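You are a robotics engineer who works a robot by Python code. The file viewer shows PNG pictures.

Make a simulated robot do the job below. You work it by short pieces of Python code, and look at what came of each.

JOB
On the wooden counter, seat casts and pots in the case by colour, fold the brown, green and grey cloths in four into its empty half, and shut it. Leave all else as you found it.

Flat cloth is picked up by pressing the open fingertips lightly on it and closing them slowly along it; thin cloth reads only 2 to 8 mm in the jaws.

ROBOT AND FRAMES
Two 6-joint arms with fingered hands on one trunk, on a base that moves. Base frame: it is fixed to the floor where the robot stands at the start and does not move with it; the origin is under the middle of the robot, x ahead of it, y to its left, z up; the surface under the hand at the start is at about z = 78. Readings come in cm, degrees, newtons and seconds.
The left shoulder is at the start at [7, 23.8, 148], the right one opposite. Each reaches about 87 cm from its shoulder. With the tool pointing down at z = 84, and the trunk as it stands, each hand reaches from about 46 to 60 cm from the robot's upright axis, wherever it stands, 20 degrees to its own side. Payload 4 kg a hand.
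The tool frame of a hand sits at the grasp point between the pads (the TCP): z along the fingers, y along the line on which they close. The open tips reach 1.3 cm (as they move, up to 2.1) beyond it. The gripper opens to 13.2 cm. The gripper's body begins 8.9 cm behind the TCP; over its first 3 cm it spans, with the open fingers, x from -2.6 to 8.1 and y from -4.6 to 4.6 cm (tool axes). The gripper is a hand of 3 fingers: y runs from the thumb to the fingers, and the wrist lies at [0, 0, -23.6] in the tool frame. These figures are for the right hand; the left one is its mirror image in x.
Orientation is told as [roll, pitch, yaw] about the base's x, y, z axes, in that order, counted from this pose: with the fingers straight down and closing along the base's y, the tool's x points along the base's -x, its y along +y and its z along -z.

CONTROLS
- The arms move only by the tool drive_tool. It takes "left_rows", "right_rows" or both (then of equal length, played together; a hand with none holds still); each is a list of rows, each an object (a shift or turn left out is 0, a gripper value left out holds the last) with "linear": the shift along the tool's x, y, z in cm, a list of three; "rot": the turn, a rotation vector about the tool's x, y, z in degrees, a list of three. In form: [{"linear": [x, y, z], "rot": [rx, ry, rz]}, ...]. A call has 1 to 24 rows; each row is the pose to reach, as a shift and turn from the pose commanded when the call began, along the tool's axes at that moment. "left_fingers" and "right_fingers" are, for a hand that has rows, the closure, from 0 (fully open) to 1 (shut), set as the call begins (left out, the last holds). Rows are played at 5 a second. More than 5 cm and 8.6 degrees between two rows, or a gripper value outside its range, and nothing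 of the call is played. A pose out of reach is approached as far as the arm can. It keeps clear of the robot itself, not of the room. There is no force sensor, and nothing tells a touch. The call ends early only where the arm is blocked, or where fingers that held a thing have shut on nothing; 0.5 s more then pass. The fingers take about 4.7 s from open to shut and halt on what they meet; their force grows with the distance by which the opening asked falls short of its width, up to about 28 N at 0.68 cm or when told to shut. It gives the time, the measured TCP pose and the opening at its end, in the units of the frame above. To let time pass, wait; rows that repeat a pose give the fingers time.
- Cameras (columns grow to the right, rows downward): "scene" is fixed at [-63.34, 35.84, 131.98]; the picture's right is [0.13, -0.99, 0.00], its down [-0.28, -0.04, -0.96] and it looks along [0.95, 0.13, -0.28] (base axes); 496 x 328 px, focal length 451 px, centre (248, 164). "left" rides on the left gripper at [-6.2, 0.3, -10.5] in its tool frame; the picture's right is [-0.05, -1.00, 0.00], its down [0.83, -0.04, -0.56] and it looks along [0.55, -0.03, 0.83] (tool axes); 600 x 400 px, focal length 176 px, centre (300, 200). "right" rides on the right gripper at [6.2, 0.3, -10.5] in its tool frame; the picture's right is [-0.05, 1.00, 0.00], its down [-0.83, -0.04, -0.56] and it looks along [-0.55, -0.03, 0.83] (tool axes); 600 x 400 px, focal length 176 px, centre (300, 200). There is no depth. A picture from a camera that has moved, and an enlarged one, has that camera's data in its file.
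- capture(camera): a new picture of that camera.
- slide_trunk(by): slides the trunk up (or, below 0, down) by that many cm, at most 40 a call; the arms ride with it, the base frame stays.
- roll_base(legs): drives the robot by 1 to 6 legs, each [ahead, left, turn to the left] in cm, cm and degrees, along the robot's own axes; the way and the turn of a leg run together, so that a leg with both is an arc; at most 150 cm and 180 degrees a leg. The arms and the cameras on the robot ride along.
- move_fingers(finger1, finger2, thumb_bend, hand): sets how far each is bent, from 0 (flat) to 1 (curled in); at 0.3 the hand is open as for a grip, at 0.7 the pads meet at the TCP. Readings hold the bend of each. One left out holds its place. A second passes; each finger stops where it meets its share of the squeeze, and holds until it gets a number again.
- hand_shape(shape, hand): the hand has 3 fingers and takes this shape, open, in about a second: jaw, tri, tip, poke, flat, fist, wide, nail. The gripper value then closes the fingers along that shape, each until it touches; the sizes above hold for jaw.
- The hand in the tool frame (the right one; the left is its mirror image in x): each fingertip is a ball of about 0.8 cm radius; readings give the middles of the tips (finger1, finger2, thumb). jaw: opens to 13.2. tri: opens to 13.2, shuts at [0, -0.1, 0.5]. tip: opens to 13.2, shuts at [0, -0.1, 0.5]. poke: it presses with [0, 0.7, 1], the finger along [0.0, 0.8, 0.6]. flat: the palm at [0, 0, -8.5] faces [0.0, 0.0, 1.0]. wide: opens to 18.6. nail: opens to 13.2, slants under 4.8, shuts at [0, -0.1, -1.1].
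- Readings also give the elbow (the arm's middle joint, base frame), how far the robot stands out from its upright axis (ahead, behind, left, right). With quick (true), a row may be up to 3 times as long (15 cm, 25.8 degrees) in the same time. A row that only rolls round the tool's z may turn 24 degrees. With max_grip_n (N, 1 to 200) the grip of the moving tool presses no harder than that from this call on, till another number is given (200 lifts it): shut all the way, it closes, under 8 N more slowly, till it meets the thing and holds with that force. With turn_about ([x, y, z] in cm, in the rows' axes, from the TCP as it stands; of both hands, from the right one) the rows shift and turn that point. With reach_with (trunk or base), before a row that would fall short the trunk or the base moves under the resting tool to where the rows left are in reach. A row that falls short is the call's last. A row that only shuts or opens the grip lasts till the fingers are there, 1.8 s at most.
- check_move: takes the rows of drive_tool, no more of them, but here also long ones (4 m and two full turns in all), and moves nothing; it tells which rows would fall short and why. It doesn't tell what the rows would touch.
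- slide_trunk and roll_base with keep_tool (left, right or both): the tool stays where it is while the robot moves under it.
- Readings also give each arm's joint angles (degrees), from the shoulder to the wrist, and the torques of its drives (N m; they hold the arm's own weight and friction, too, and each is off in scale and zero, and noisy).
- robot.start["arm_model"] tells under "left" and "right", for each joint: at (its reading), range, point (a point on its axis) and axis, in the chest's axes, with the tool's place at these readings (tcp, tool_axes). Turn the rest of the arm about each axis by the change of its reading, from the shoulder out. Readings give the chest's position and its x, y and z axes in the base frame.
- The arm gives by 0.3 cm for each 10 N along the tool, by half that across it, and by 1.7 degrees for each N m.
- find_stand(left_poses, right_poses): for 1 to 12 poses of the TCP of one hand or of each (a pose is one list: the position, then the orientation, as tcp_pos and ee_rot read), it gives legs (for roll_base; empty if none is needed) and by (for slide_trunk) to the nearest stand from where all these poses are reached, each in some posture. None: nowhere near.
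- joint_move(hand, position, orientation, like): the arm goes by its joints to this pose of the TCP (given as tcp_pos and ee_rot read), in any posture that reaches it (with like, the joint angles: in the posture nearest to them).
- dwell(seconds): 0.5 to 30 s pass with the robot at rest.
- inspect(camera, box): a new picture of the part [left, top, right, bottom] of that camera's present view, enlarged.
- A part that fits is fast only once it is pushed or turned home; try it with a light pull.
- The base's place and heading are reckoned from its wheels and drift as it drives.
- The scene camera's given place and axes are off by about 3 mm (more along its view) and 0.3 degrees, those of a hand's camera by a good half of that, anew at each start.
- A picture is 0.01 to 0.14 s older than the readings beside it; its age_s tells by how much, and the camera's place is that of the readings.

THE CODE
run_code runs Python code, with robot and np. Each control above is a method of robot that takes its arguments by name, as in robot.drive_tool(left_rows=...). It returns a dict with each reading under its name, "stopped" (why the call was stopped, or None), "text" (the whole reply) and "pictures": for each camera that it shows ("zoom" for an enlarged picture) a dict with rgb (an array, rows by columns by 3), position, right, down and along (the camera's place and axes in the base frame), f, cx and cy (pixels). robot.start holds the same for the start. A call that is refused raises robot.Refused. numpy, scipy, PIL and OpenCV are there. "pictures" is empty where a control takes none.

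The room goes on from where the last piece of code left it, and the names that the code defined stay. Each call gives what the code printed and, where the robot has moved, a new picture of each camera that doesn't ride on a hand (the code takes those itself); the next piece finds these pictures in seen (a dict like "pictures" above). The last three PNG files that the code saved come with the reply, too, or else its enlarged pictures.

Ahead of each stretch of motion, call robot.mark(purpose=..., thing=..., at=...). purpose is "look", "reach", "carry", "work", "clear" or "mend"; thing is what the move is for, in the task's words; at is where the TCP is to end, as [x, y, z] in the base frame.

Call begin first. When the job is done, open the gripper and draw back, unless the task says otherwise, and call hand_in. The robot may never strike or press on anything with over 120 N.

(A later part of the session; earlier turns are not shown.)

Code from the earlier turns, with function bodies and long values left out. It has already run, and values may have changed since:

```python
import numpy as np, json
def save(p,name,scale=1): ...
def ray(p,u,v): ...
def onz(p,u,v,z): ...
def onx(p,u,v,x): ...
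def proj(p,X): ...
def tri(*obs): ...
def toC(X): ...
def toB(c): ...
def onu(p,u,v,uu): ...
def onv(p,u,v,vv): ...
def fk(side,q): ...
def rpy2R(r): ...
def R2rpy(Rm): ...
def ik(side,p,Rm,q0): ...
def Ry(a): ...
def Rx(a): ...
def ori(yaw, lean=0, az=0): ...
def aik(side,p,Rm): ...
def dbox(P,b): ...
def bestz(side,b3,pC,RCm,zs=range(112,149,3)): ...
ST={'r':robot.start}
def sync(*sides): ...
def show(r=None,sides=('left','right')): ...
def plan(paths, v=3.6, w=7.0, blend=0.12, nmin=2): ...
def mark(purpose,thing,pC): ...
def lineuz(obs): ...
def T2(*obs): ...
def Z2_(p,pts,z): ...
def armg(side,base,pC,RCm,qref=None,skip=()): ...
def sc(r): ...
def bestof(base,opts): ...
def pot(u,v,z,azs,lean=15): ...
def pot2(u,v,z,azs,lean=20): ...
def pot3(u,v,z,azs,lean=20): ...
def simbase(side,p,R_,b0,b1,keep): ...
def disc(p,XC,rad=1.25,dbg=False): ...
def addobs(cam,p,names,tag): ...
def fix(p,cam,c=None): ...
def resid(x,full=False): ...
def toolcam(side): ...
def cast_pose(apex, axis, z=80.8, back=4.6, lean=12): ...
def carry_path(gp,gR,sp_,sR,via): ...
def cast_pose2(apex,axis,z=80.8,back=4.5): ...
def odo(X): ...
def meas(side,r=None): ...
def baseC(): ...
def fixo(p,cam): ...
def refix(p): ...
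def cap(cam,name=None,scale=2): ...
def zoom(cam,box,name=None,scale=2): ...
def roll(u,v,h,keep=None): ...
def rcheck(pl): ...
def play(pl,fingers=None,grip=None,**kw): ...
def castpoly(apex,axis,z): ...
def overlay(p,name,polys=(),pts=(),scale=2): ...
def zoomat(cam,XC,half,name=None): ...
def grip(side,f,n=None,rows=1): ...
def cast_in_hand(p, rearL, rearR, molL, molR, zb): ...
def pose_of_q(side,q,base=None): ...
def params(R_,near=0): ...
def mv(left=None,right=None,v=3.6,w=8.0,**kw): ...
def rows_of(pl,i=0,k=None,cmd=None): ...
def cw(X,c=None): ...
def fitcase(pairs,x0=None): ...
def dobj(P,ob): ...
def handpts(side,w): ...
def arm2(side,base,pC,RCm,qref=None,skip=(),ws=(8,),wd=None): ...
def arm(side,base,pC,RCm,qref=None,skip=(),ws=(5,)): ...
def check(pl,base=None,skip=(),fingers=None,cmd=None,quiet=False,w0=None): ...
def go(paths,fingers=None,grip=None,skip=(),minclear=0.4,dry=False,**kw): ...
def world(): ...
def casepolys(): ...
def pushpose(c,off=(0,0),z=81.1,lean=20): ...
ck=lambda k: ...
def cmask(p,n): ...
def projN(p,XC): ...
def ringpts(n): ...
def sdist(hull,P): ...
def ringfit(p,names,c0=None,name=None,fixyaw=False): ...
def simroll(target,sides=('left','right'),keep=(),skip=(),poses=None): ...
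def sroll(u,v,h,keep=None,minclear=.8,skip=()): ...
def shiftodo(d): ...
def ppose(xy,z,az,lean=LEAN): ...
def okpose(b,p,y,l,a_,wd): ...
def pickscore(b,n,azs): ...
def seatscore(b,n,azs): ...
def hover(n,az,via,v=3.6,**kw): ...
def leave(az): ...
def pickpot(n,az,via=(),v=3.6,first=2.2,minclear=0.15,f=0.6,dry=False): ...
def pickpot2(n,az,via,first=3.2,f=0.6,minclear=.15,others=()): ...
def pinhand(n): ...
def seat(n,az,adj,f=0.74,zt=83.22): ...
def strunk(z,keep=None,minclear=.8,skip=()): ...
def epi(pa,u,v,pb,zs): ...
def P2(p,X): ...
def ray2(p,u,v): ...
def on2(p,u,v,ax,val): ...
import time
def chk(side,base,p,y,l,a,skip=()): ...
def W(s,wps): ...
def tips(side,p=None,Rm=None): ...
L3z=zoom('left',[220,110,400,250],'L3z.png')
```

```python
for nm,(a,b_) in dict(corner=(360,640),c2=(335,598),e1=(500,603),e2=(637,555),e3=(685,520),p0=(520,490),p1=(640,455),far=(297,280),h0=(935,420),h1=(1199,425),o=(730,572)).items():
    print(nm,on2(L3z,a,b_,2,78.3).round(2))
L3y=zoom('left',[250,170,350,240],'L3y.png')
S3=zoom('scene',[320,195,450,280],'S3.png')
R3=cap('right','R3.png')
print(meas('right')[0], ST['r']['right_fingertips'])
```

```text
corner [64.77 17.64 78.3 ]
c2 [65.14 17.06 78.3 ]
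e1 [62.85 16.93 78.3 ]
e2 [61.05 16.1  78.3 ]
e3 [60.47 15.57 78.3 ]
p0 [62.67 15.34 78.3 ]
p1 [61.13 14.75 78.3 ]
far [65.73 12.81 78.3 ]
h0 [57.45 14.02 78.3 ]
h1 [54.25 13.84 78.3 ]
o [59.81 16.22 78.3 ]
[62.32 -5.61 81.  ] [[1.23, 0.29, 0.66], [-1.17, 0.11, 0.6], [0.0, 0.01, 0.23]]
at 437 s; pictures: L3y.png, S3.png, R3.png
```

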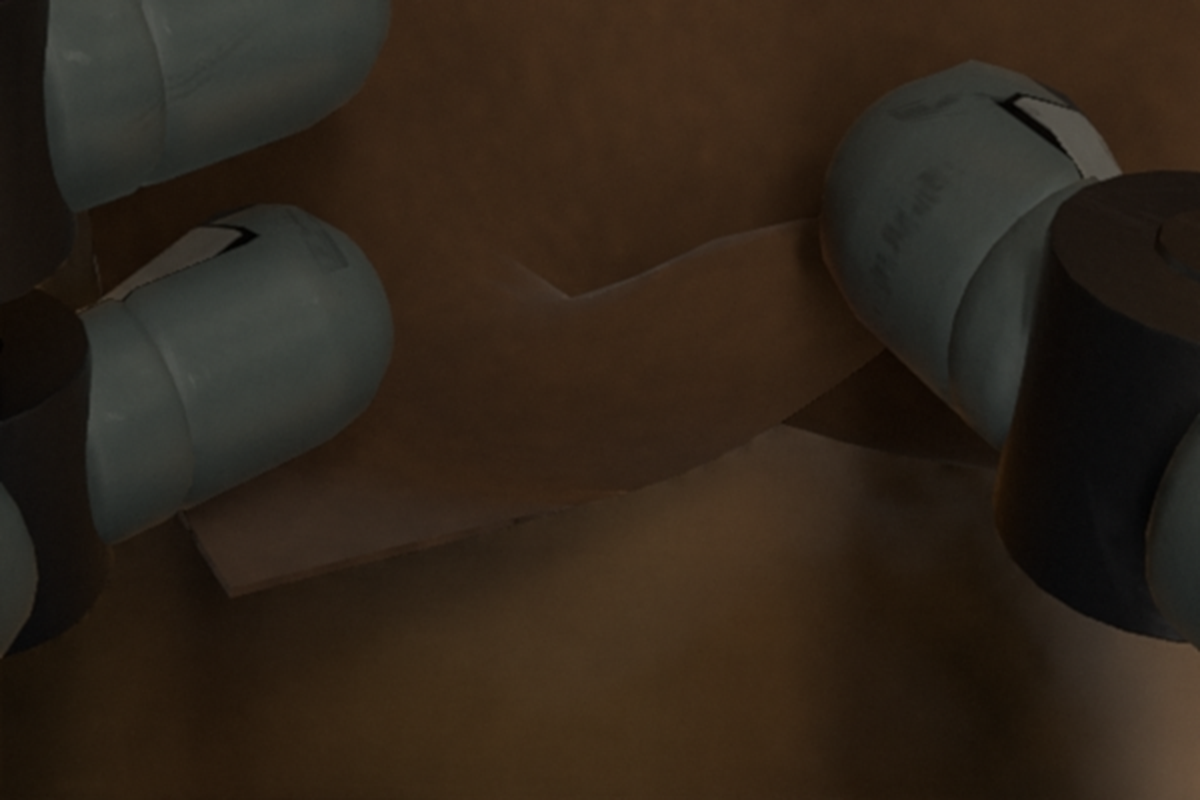

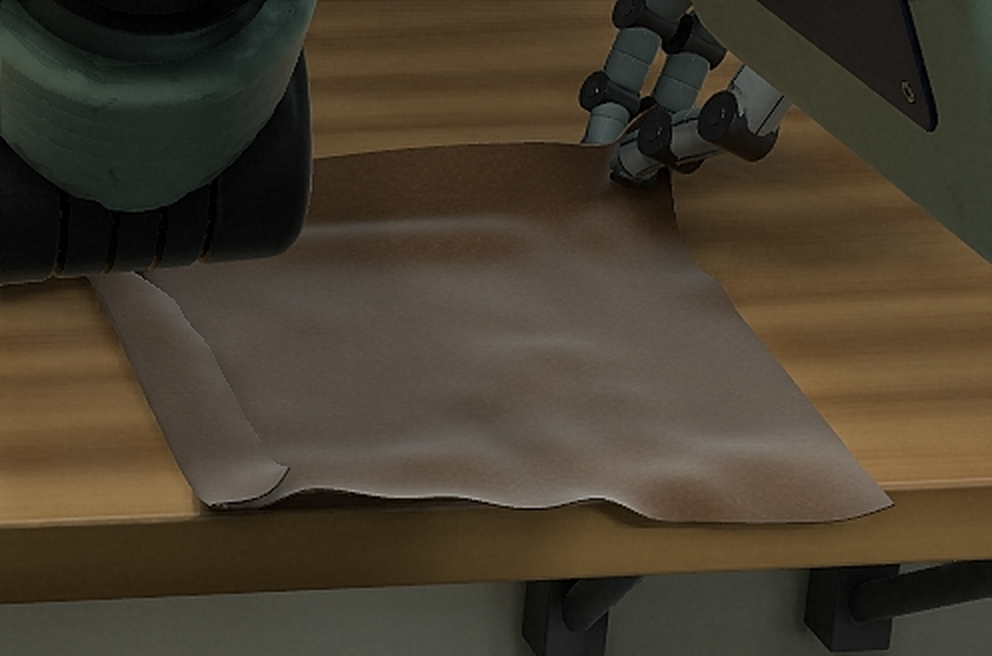

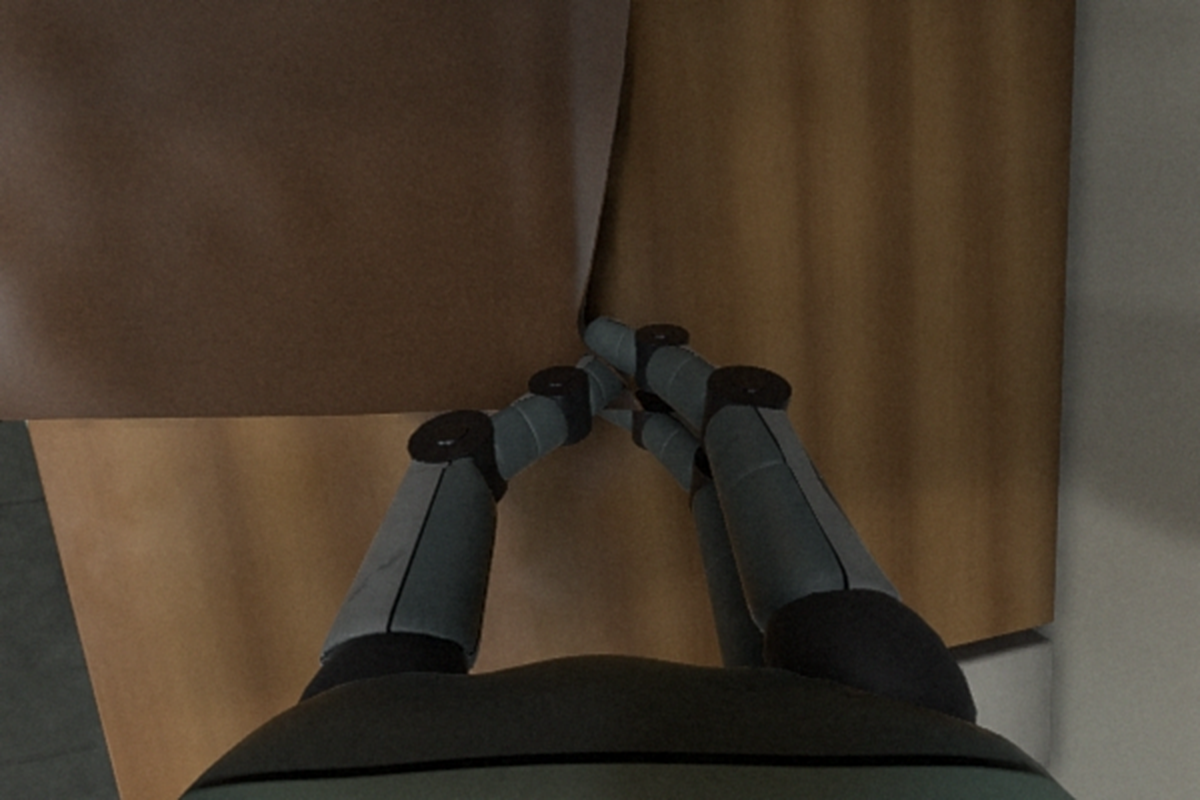

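```python
mark('mend','brown cloth',(62.3,-8.6,80.8))
r=mv(left=[((62.2,14.7,79.66),-90,22,-60),((62.2,14.9,79.66),-90,21,-58)],right=[((62.3,-6.2,81.0),-90,30,70),((62.3,-8.6,80.8),-90,30,70)],minclear=-0.2,v=1.2)
print(tips('left'))
L4=cap('left','L4.png'); L4z=zoom('left',[220,110,400,250],'L4z.png')
S4=zoom('scene',[320,195,460,285],'S4.png')
```

```text
left 4 rows; [('counter', -0.02, 'th0', 2), ('cright', 1.32, 'f2', 1), ('cfront', 2.45, 'palm', 1)] margin (7.7, 4, array([ 30.,  -9.,   0.,  74.,  10., -92.,   5.])) dq 4 end [ 30.  -9.   0.  74.  10. -92.   5.]
right 4 rows; [('counter', 1.15, 'f0', 4), ('bracket', 2.24, 'wrist', 4)] margin (20.4, 1, array([ 31.,  -2.,   0.,  73.,  26., -92.,   5.])) dq 2 end [ 31.   1.   0.  73.  29. -92.   4.]
t 438.4 stopped None base [  1.    4.9   0.1 122.6]
  left [62.24 14.81 79.8 ] z [ 0.19 -0.31 -0.93] y [0.98 0.03 0.19] w 2.8 q [30.3, -8.9, 0.0, 74.3, 9.5, -92.2, 5.0] err [ 0.04 -0.09  0.14]
  right [62.33 -8.6  80.81] z [ 0.17  0.47 -0.86] y [ 0.98 -0.04  0.17] w 0.0 q [30.7, 1.3, 0.0, 73.4, 29.4, -92.5, 3.8] err [ 0.03 -0.    0.01]
[[64.43 13.54 80.14]
 [64.45 15.88 79.43]
 [60.19 14.62 79.11]]
at 439 s; pictures: scene, L4.png, L4z.png, S4.png
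```

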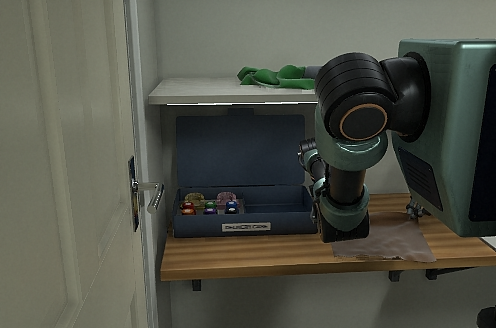

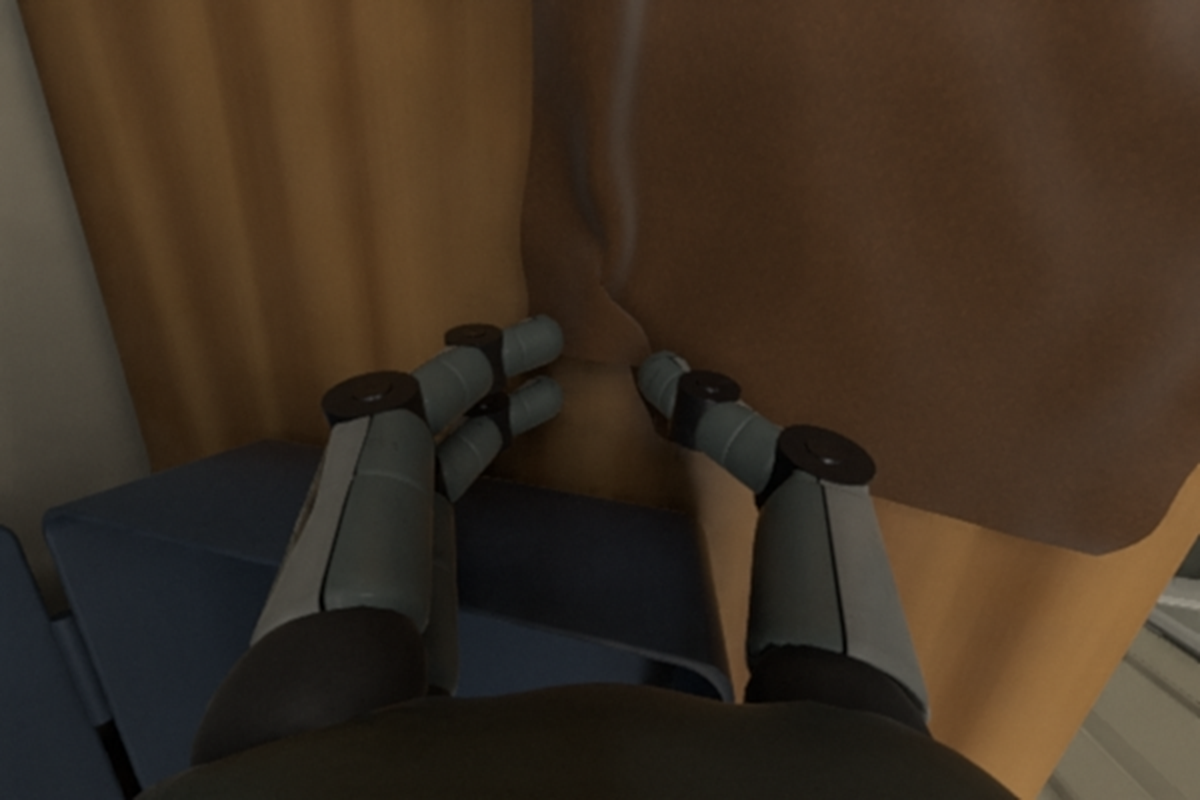

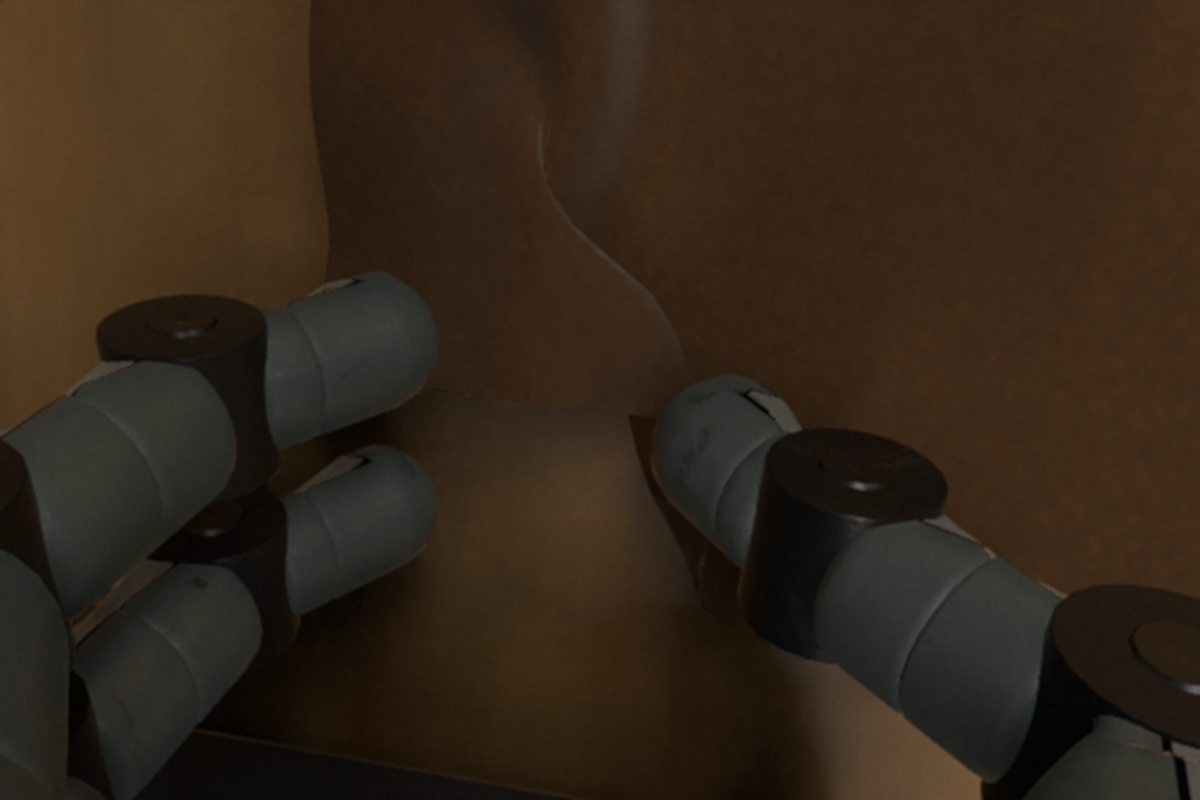

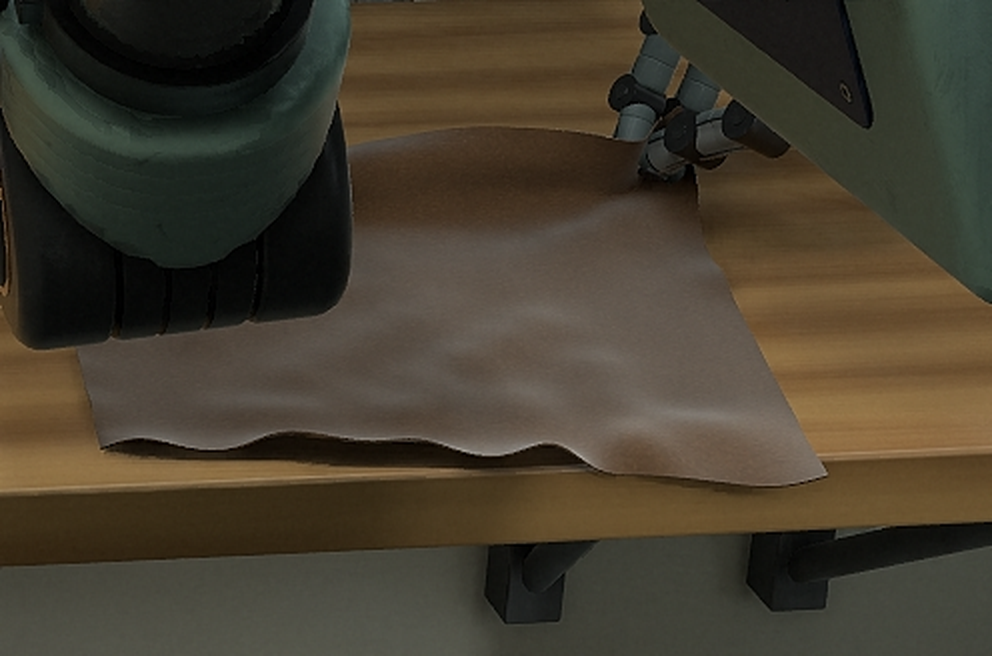

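```python
mark('reach','brown cloth',(62.5,13.2,81.2))
r=mv(left=[((62.2,14.8,81.0),-90,21,-62),((62.5,13.4,81.4),-90,20,-75)],minclear=-0.2,v=2.5)
time.sleep(1.5)
L5=cap('left','L5.png'); L5z=zoom('left',[220,110,400,250],'L5z.png')
print(tips('left'))
```

```text
left 3 rows; [('counter', 0.38, 'th0', 1), ('cright', 1.63, 'f2', 1), ('cfront', 2.84, 'th2', 1)] margin (8.3, 1, array([ 31.,  -9.,   0.,  73.,  10., -93.,   5.])) dq 4 end [ 37.  -9.   0.  66.  12. -96.   7.]
t 439.9 stopped None base [  1.1   4.9   0.1 122.6]
  left [62.54 13.29 81.4 ] z [ 0.08 -0.33 -0.94] y [1.   0.01 0.09] w 2.55 q [36.7, -9.4, 0.0, 67.0, 11.3, -96.9, 7.0] err [ 0.04 -0.11  0.  ]
[[64.73 11.98 81.54]
 [64.72 14.3  80.78]
 [60.37 13.16 80.84]]
at 440 s; pictures: scene, L5.png, L5z.png
```

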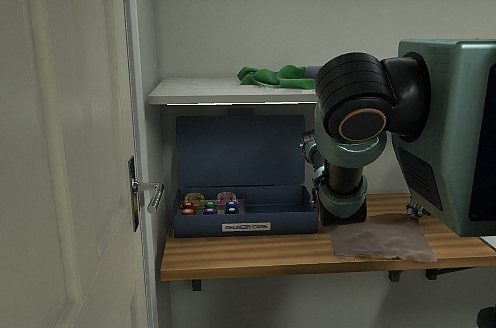

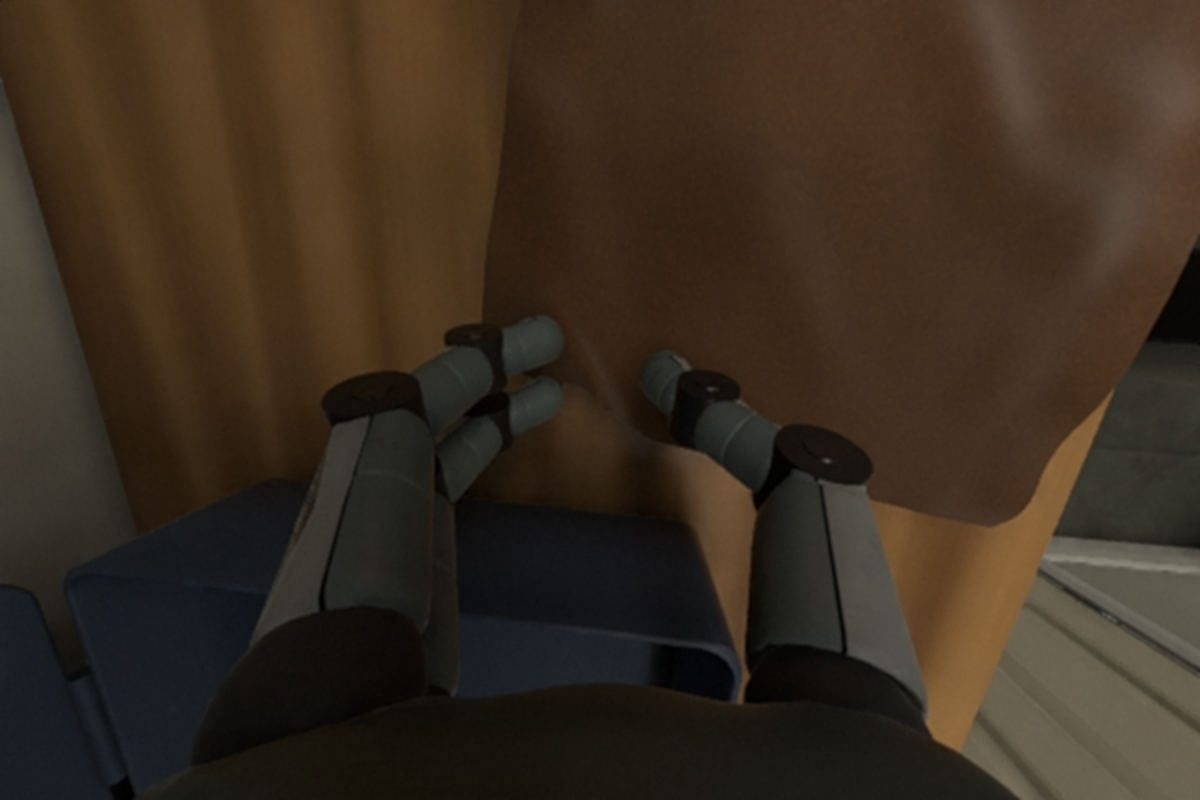

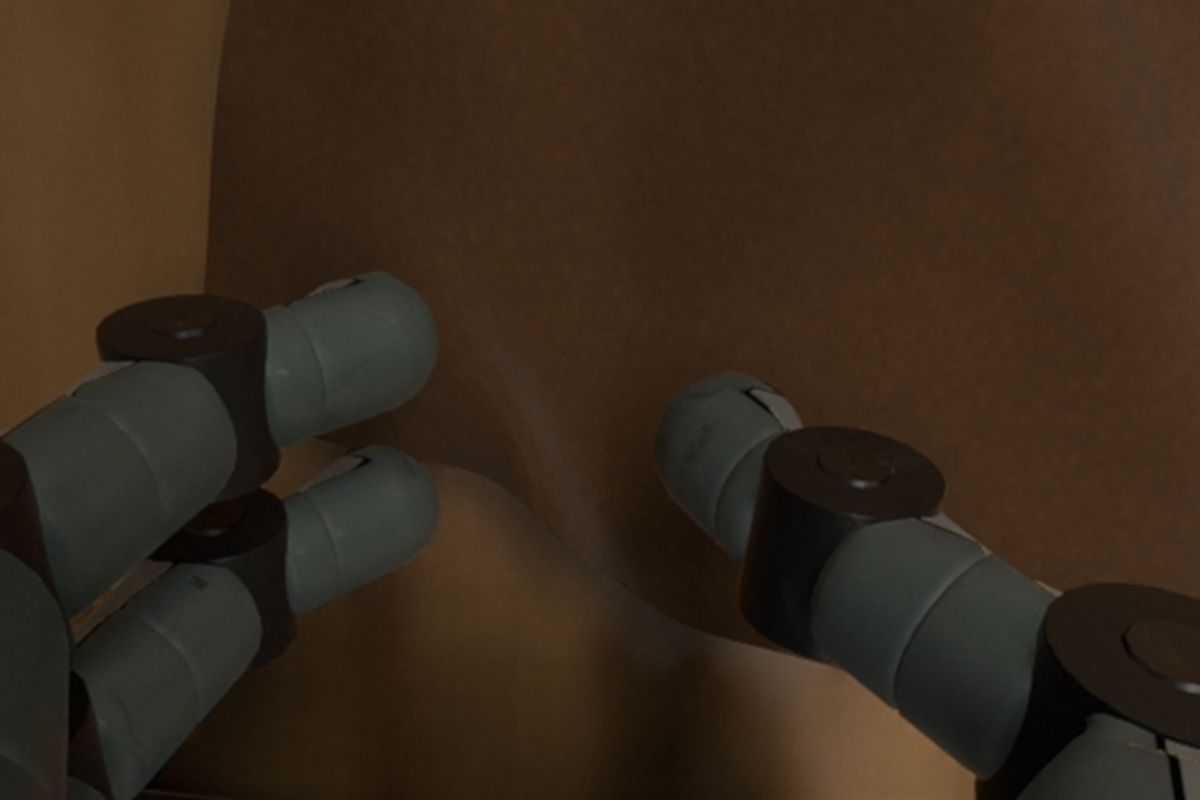

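```python
for nm,(a,b_) in dict(far0=(228,10),far1=(205,290),e0=(315,440),e1=(440,465),e2=(520,505),e3=(600,570),e4=(700,632),e5=(830,665)).items():
    print(nm,on2(L5z,a,b_,2,78.3).round(2),on2(L5z,a,b_,2,79.3).round(2))
for nm,(a,b_) in dict(nl=(990,527),nl2=(1020,512),n3=(1050,455),n4=(1110,392),n5=(1199,235),ce=(963,748),ce2=(1112,395)).items():
    print(nm,on2(L5,a,b_,2,78.3).round(2))
```

```text
far0 [67.46  8.09 78.3 ] [67.09  8.3  79.3 ]
far1 [67.86 11.87 78.3 ] [67.46 11.82 79.3 ]
e0 [66.21 13.98 78.3 ] [65.92 13.78 79.3 ]
e1 [64.3  14.22 78.3 ] [64.14 14.   79.3 ]
e2 [63.06 14.74 78.3 ] [62.98 14.49 79.3 ]
e3 [61.77 15.66 78.3 ] [61.79 15.35 79.3 ]
e4 [60.17 16.53 78.3 ] [60.29 16.16 79.3 ]
e5 [58.14 16.89 78.3 ] [58.39 16.49 79.3 ]
nl [45.3 19.2 78.3]
nl2 [44.34 18.36 78.3 ]
n3 [44.07 15.69 78.3 ]
n4 [42.85 12.93 78.3 ]
n5 [42.18  7.24 78.3 ]
ce [42.53 32.07 78.3 ]
ce2 [42.73 13.04 78.3 ]
at 440 s; pictures: none, as the robot has not moved
```

```python
p=np.array([64.9,12.65,79.45]);print(tips('left',p,ori(-90,16,-80)))
mark('reach','brown cloth',p)
r=mv(left=[((64.7,12.7,81.0),-90,17,-79),(p,-90,16,-80)],minclear=-0.3,v=2.2)
print(tips('left'))
L6=zoom('left',[220,110,400,250],'L6.png')
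```

```text
[[67.09 11.33 79.42]
 [67.06 13.69 78.81]
 [62.71 12.55 78.96]]
left 3 rows; [('counter', -0.05, 'f0', 3)] margin (11.2, 1, array([ 38.,  -9.,   0.,  64.,  11., -96.,   7.])) dq 10 end [ 45. -10.   0.  49.   8. -90.   7.]
t 440.9 stopped None base [  1.    5.    0.1 122.7]
  left [64.98 12.62 79.59] z [ 0.05 -0.27 -0.96] y [1.   0.01 0.05] w 2.55 q [45.2, -10.4, 0.0, 49.7, 7.8, -90.5, 7.5] err [ 0.08 -0.03  0.14]
[[67.18 11.31 79.56]
 [67.14 13.67 78.95]
 [62.79 12.52 79.11]]
at 441 s; pictures: scene, L6.png
```

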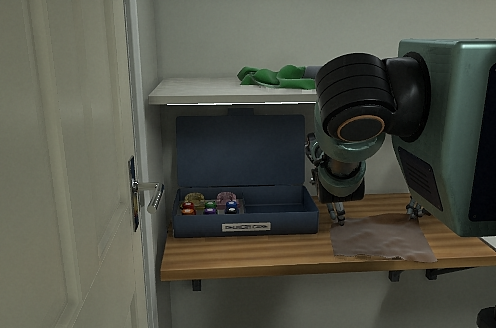

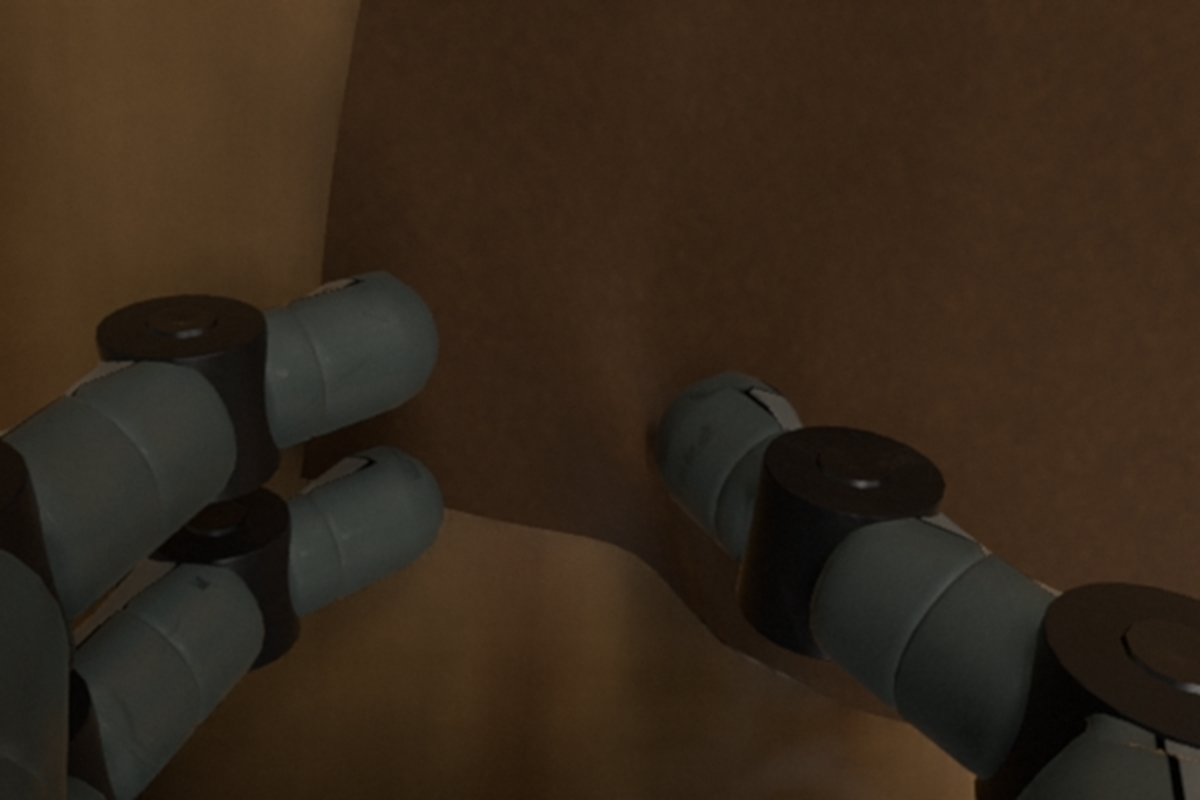

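```python
mark('work','brown cloth',(64.9,12.5,79.45))
r=mv(left=[((64.9,12.5,79.42),-90,14,-72)],minclear=-0.4)
r=grip('left',1,25)
L7=zoom('left',[220,110,400,250],'L7.png')
S7=zoom('scene',[310,185,400,245],'S7.png')
```

```text
left 2 rows; [('counter', -0.04, 'f0', 1)] margin (10.1, 2, array([ 44., -11.,   0.,  51.,   4., -90.,   8.])) dq 2 end [ 44. -11.   0.  51.   4. -90.   8.]
t 441.6 stopped None base [  1.    4.9   0.1 122.6]
  left [64.96 12.5  79.54] z [ 0.07 -0.23 -0.97] y [1.   0.01 0.07] w 2.75 q [43.8, -11.7, 0.0, 52.1, 4.2, -90.3, 7.7] err [ 0.06 -0.    0.12]
t 443.9 left w 0.0 tips [[-1.24, -0.05, 0.47], [1.25, 0.02, 0.33], [-0.02, -0.04, 0.17]] pos [65.01 12.44 79.53]
at 444 s; pictures: scene, L7.png, S7.png
```

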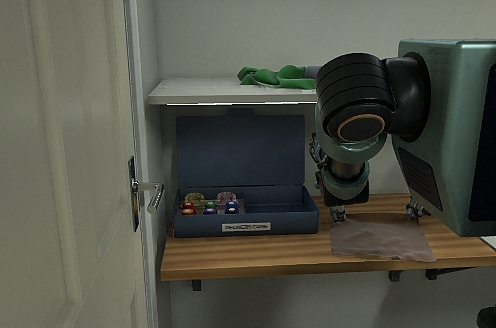

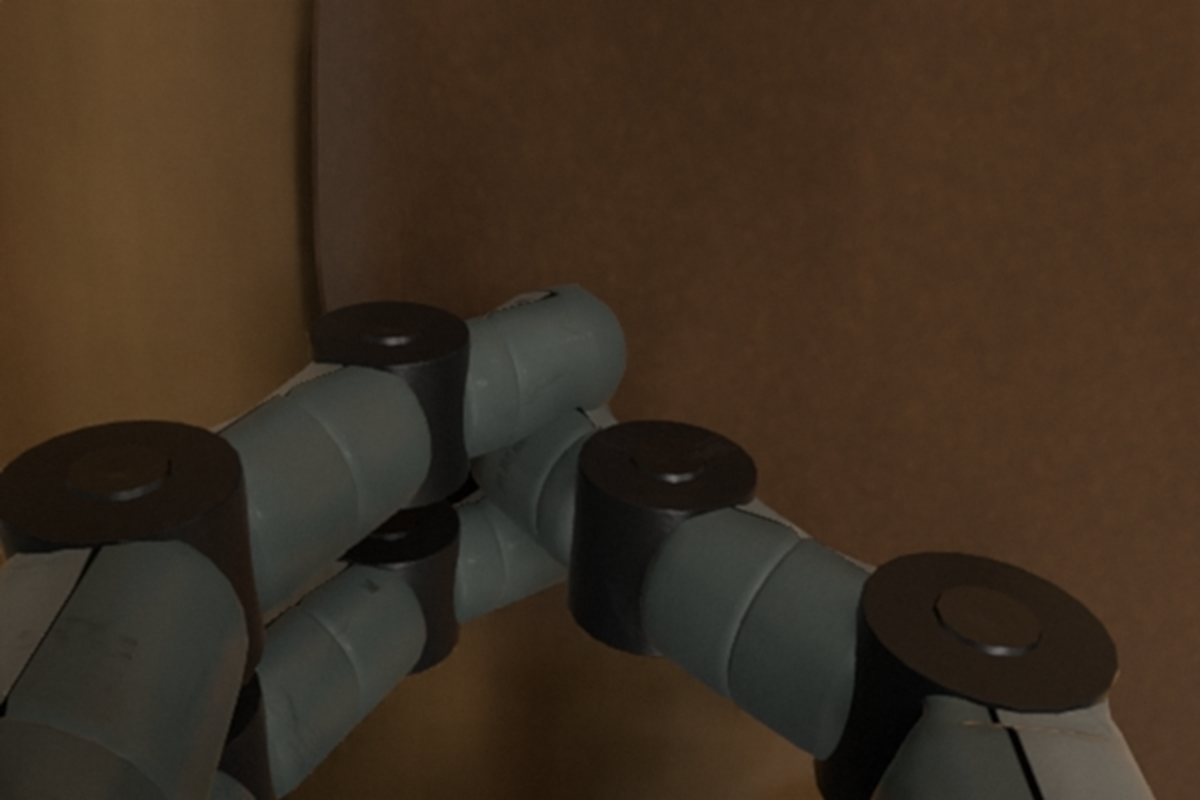

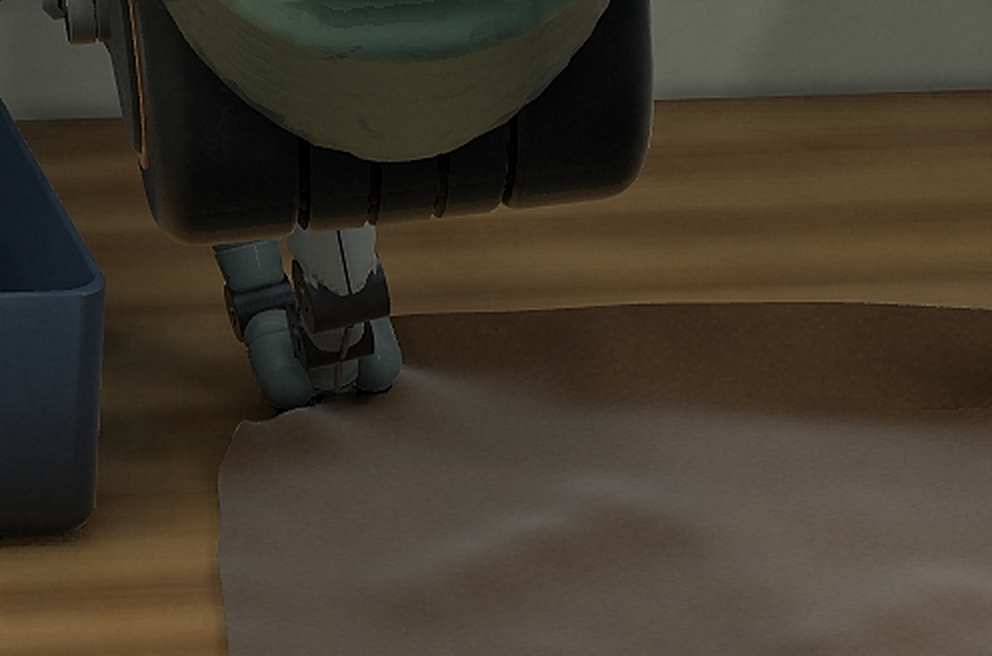

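```python
o,d=ray2(L7,316,100);print([on2(L7,316,100,2,z).round(2) for z in (78.3,79,80,81)])
print([on2(L7,325,305,2,z).round(2) for z in (78.3,79,80,81)])
for a,b_ in [(400,316),(500,311),(640,303),(800,302),(990,310)]:
    print((a,b_),[on2(S7,a,b_,0,u).round(2) for u in (66,67,68)])
print('base of band',[on2(S7,a,b_,2,78.3).round(2) for a,b_ in [(420,375),(600,410),(800,410)]])
print('left edge',[on2(S7,a,b_,2,78.3).round(2) for a,b_ in [(310,408),(240,423),(218,480),(228,650)]])
R7=zoom('right',[200,0,400,200],'R7.png')
```

```text
[array([68.01,  8.71, 78.3 ]), array([67.81,  8.72, 79.  ]), array([67.53,  8.74, 80.  ]), array([67.25,  8.77, 81.  ])]
[array([67.94, 11.09, 78.3 ]), array([67.75, 10.97, 79.  ]), array([67.48, 10.8 , 80.  ]), array([67.2 , 10.64, 81.  ])]
(400, 316) [array([66.  , 10.26, 80.09]), array([67.  ,  9.94, 79.66]), array([68.  ,  9.62, 79.23])]
(500, 311) [array([66.  ,  7.52, 80.13]), array([67.  ,  7.17, 79.7 ]), array([68.  ,  6.83, 79.27])]
(640, 303) [array([66.  ,  3.66, 80.22]), array([67.  ,  3.29, 79.79]), array([68.  ,  2.91, 79.36])]
(800, 302) [array([66.  , -0.79, 80.09]), array([67.  , -1.2 , 79.65]), array([68.  , -1.61, 79.22])]
(990, 310) [array([66.  , -6.13, 79.65]), array([67.  , -6.58, 79.22]), array([68.  , -7.04, 78.78])]
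base of band [array([66.1 ,  9.58, 78.3 ]), array([63.42,  5.49, 78.3 ]), array([62.95,  0.21, 78.3 ])]
left edge [array([64.22, 13.13, 78.3 ]), array([63.44, 15.23, 78.3 ]), array([59.99, 16.71, 78.3 ]), array([50.54, 18.9 , 78.3 ])]
at 444 s; pictures: R7.png
```

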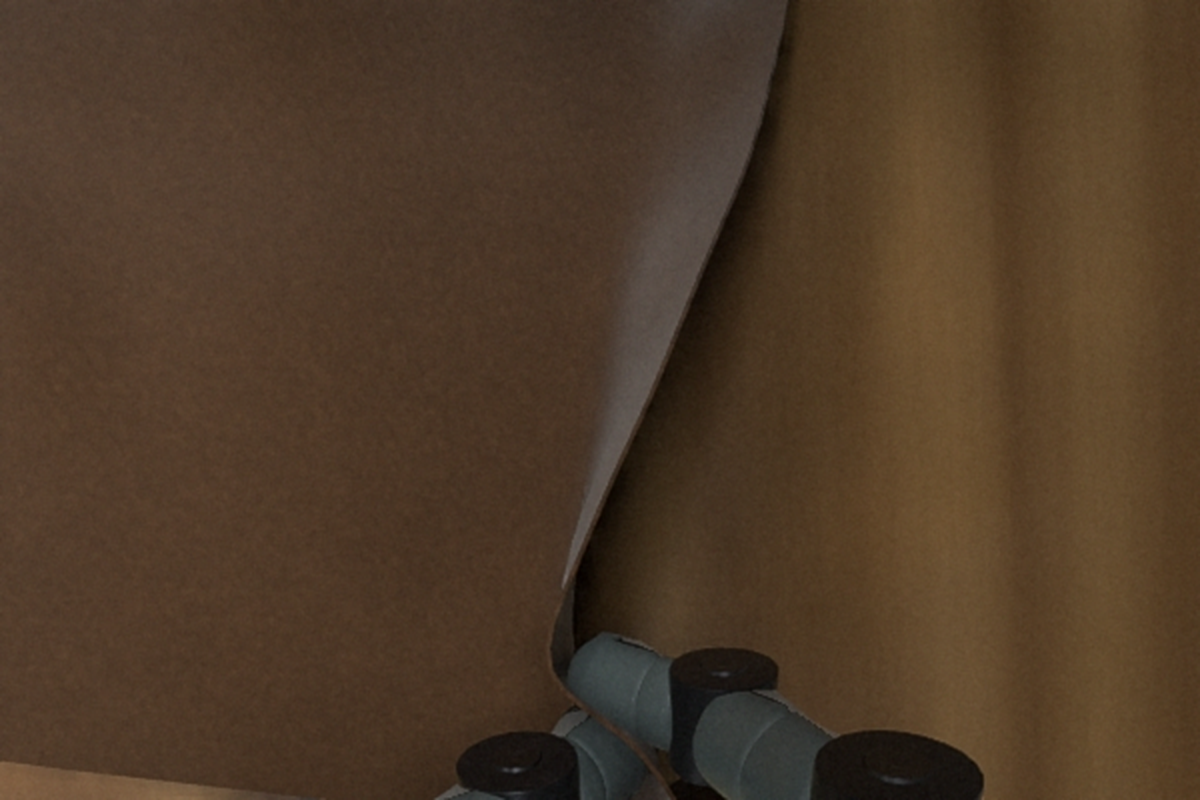

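```python
print(chk('left',baseC(),(67.0,11.6,79.45),-90,14,-72,skip=('counter',)),chk('left',baseC(),(67.0,11.6,79.45),-90,16,-66,skip=('counter',)))
mark('mend','brown cloth',(66.9,11.6,79.45))
r=mv(left=[((65.0,12.4,80.4),-90,14,-72),((66.9,11.7,80.5),-90,15,-68)],minclear=-0.4,fingers={'left':1-3.9/13.2},v=0.8)
print(tips('left'))
L8=zoom('left',[220,110,400,250],'L8.png')
S8=zoom('scene',[310,185,400,245],'S8.png')
```

```text
(array([ 51., -11.,   0.,  39.,   5., -84.,   8.]), 11.6, 4.92, ('cright', 'f2')) (array([ 48., -11.,   0.,  44.,   6., -84.,   8.]), 11.7, 4.77, ('cright', 'f2'))
left 5 rows; [('counter', 0.15, 'f0', 1)] margin (10.0, 1, array([ 44., -11.,   0.,  52.,   4., -90.,   8.])) dq 4 end [ 48. -12.   0.  45.   5. -86.   8.]
t 446.2 stopped None base [  1.1   5.    0.1 122.6]
  left [66.94 11.68 80.55] z [ 0.1  -0.24 -0.97] y [1.   0.02 0.1 ] w 3.85 q [48.0, -11.8, 0.0, 46.2, 5.0, -87.1, 8.5] err [ 0.04 -0.02  0.05]
[[69.68 10.44 80.47]
 [69.68 12.82 79.99]
 [64.13 11.55 79.94]]
at 446 s; pictures: scene, L8.png, S8.png
```

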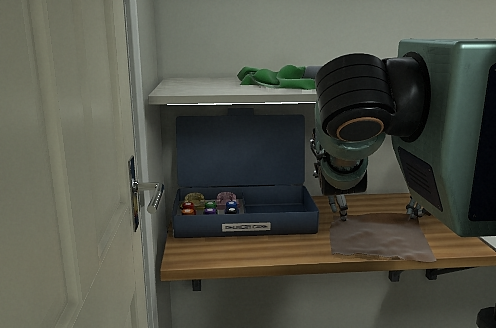

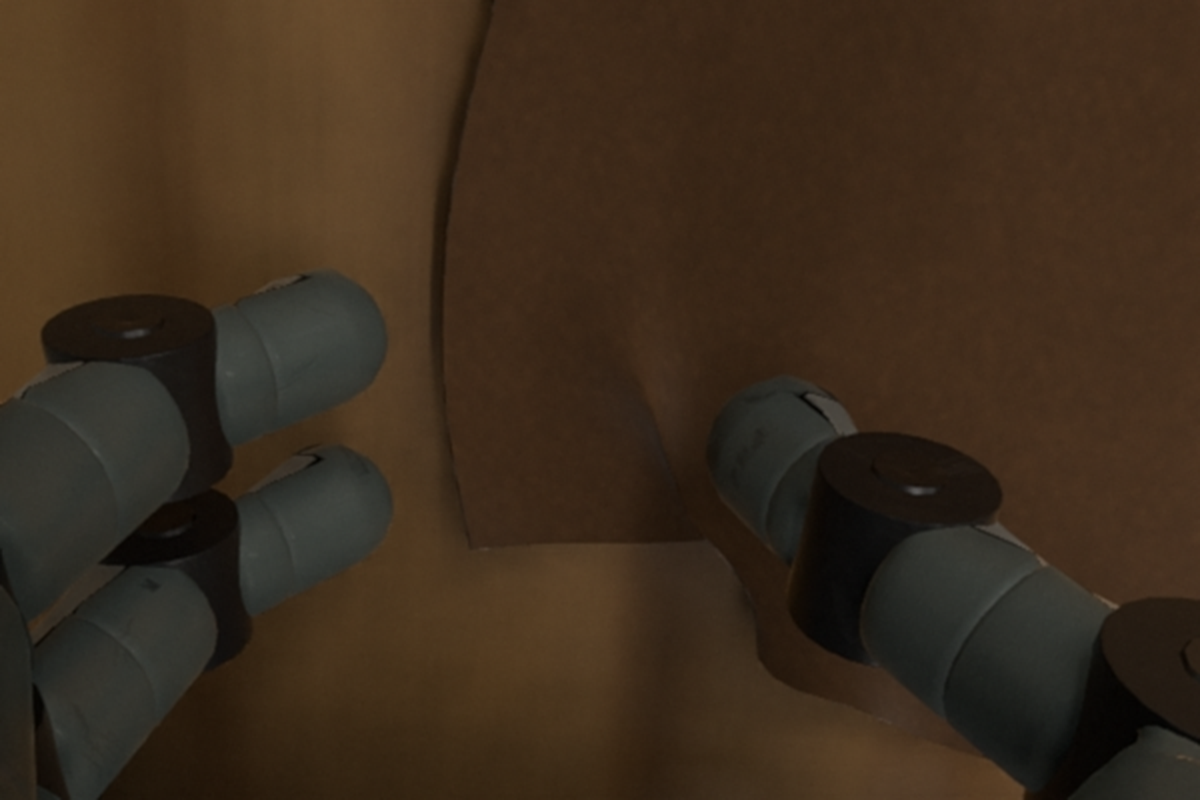

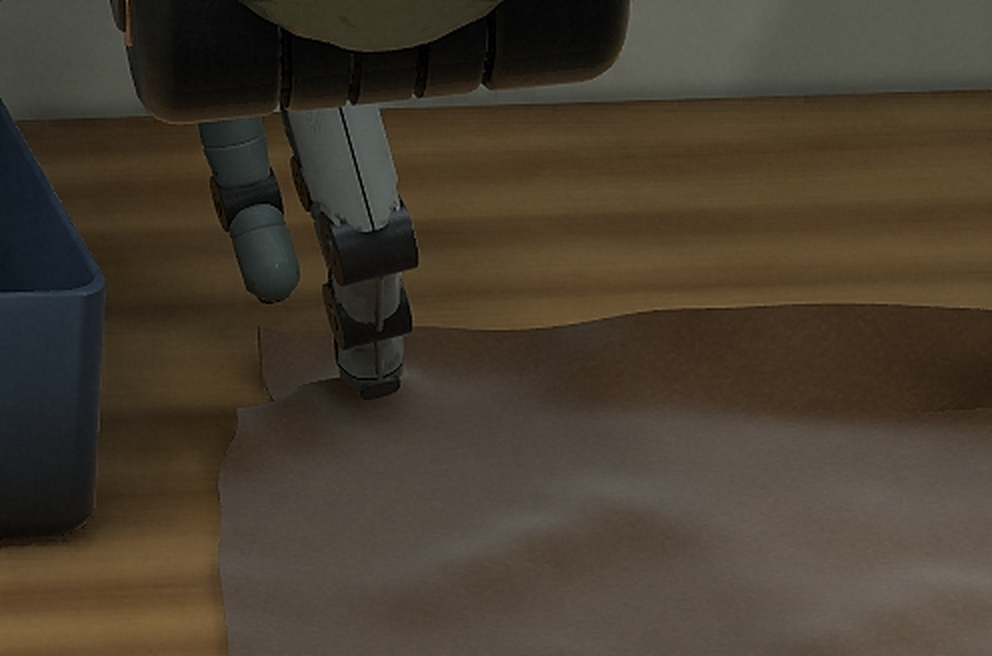

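```python
r=mv(left=[((67.7,11.9,80.2),-90,14,-68),((67.8,11.9,79.45),-90,14,-68)],right=[((62.6,-8.6,82.0),-90,30,70),((63.0,-8.4,83.2),-90,30,70)],minclear=-0.4,v=1.5)
print(tips('left'))
L9=zoom('left',[220,110,400,250],'L9.png')
S9=zoom('scene',[310,185,400,245],'S9.png')
```

```text
left 3 rows; [('counter', -0.09, 'th0', 3)] margin (11.5, 1, array([ 49., -11.,   0.,  43.,   5., -86.,   8.])) dq 6 end [ 52. -11.   0.  36.   5. -82.   8.]
right 3 rows; [('bracket', -0.03, 'wrist', 3), ('counter', 1.51, 'f0', 1)] margin (20.1, 3, array([ 33.,   1.,   0.,  74.,  29., -95.,   5.])) dq 2 end [ 33.   1.   0.  74.  29. -95.   5.]
t 447.5 stopped None base [  1.    5.    0.1 122.7]
  left [67.83 11.85 79.66] z [ 0.09 -0.22 -0.97] y [1.   0.01 0.09] w 3.92 q [52.3, -11.4, 0.0, 37.1, 5.1, -82.6, 8.4] err [ 0.03 -0.05  0.21]
  right [62.96 -8.45 83.19] z [ 0.17  0.47 -0.87] y [ 0.98 -0.04  0.17] w 0.0 q [32.7, 1.2, 0.0, 74.5, 29.3, -95.2, 5.3] err [-0.04 -0.05 -0.01]
[[70.57 10.61 79.54]
 [70.57 12.99 79.1 ]
 [65.03 11.73 79.07]]
at 447 s; pictures: scene, L9.png, S9.png
```

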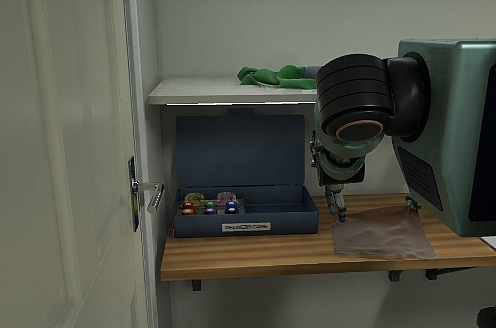

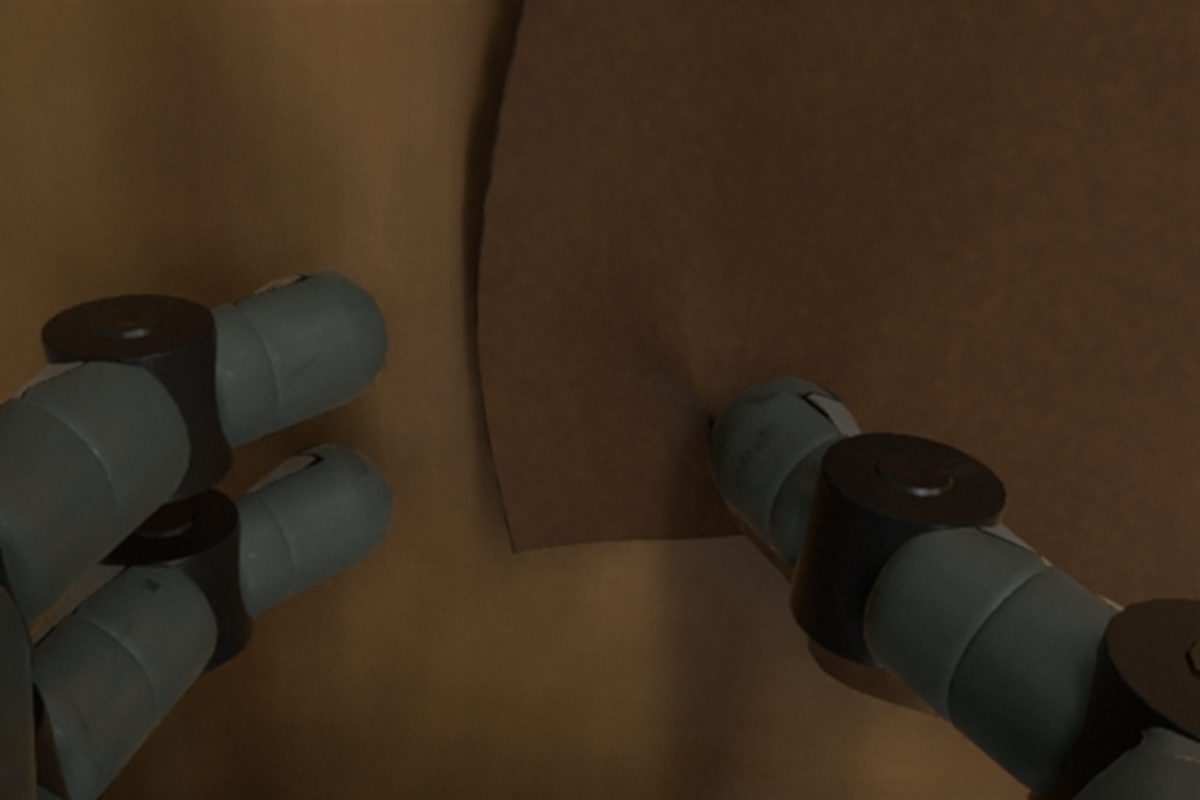

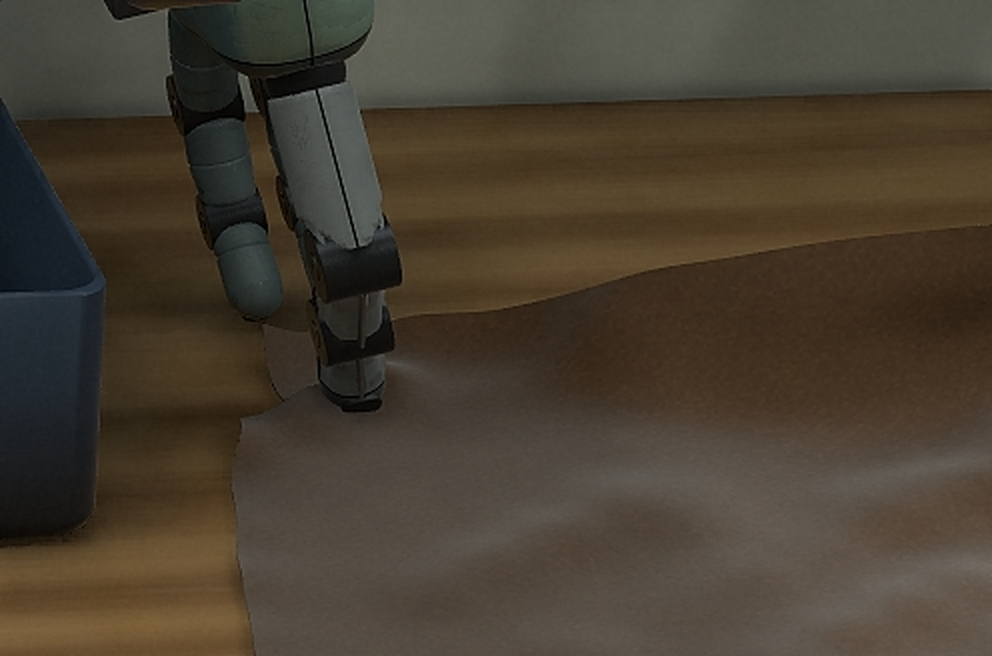

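```python
print('corner',T2((L9,513,552),(S9,262,325)))
for a,b_ in [(478,320),(490,180),(523,5)]:
    best=min(((T2((L9,a,b_),(S9,x,np.interp(x,[262,310,400,500,560,650,800,990],[325,331,317,310,296,270,245,225]))),x) for x in range(300,800,4)),key=lambda o:o[0][1][0])
    print((a,b_),best)
```

```text
corner (array([68.21, 13.42, 79.02]), [0.02, 0.02])
(478, 320) ((array([68.85, 10.56, 78.67]), [0.01, 0.01]), 356)
(490, 180) ((array([68.76,  8.91, 78.88]), [0.01, 0.01]), 416)
(523, 5) ((array([68.46,  7.12, 79.08]), [0.01, 0.01]), 484)
at 447 s; pictures: none, as the robot has not moved
```

```python
r=mv(left=[((67.9,11.9,80.5),-90,13,-68),((68.7,11.8,80.4),-90,10,-68),((68.75,11.8,79.45),-90,9,-68),((69.0,11.9,79.45),-90,9,-68)],
     right=[((62.9,-8.3,83.2),-90,30,70),((62.8,-8.2,83.2),-90,30,70),((62.7,-8.1,83.2),-90,30,70),((59.5,-7.2,85.0),-90,30,70)],minclear=-0.4,v=1.5,dry=True)
```

```text
left row 3 unreachable [68.71 11.81 79.79]
left row 3 unreachable [68.79 11.82 79.47]
left row 4 unreachable [68.83 11.83 79.46]
left row 4 unreachable [68.87 11.85 79.45]
left row 5 unreachable [68.92 11.87 79.45]
left row 5 unreachable [68.96 11.88 79.45]
left row 6 unreachable [68.98 11.89 79.45]
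left row 6 unreachable [69.   11.9  79.45]
left 6 rows; [('counter', 0.27, 'th0', 1), ('shelf', 2.7, 'fore', 2), ('led', 2.72, 'fore', 2)] margin (-3.2, 2, array([ 62., -12.,   0.,  19.,   3., -76.,  10.])) dq 20 end [ 62. -12.   0.  19.   3. -76.  10.]
right 6 rows; [('bracket', -0.41, 'wrist', 4)] margin (14.3, 6, array([  27.,   -1.,    0.,   86.,   28., -101.,    9.])) dq 4 end [  27.   -1.    0.   86.   28. -101.    9.]
NOT RUN: left hand would fall short: row 3, 4, 5, 6 (row 3: the arm is stretched; short by 0.4 cm and 1.0 degrees; the last pose is in reach with the trunk moved by -5.0 cm; with reach_with the robot looks for a place from which the rows are in reach)
at 447 s; pictures: scene
```

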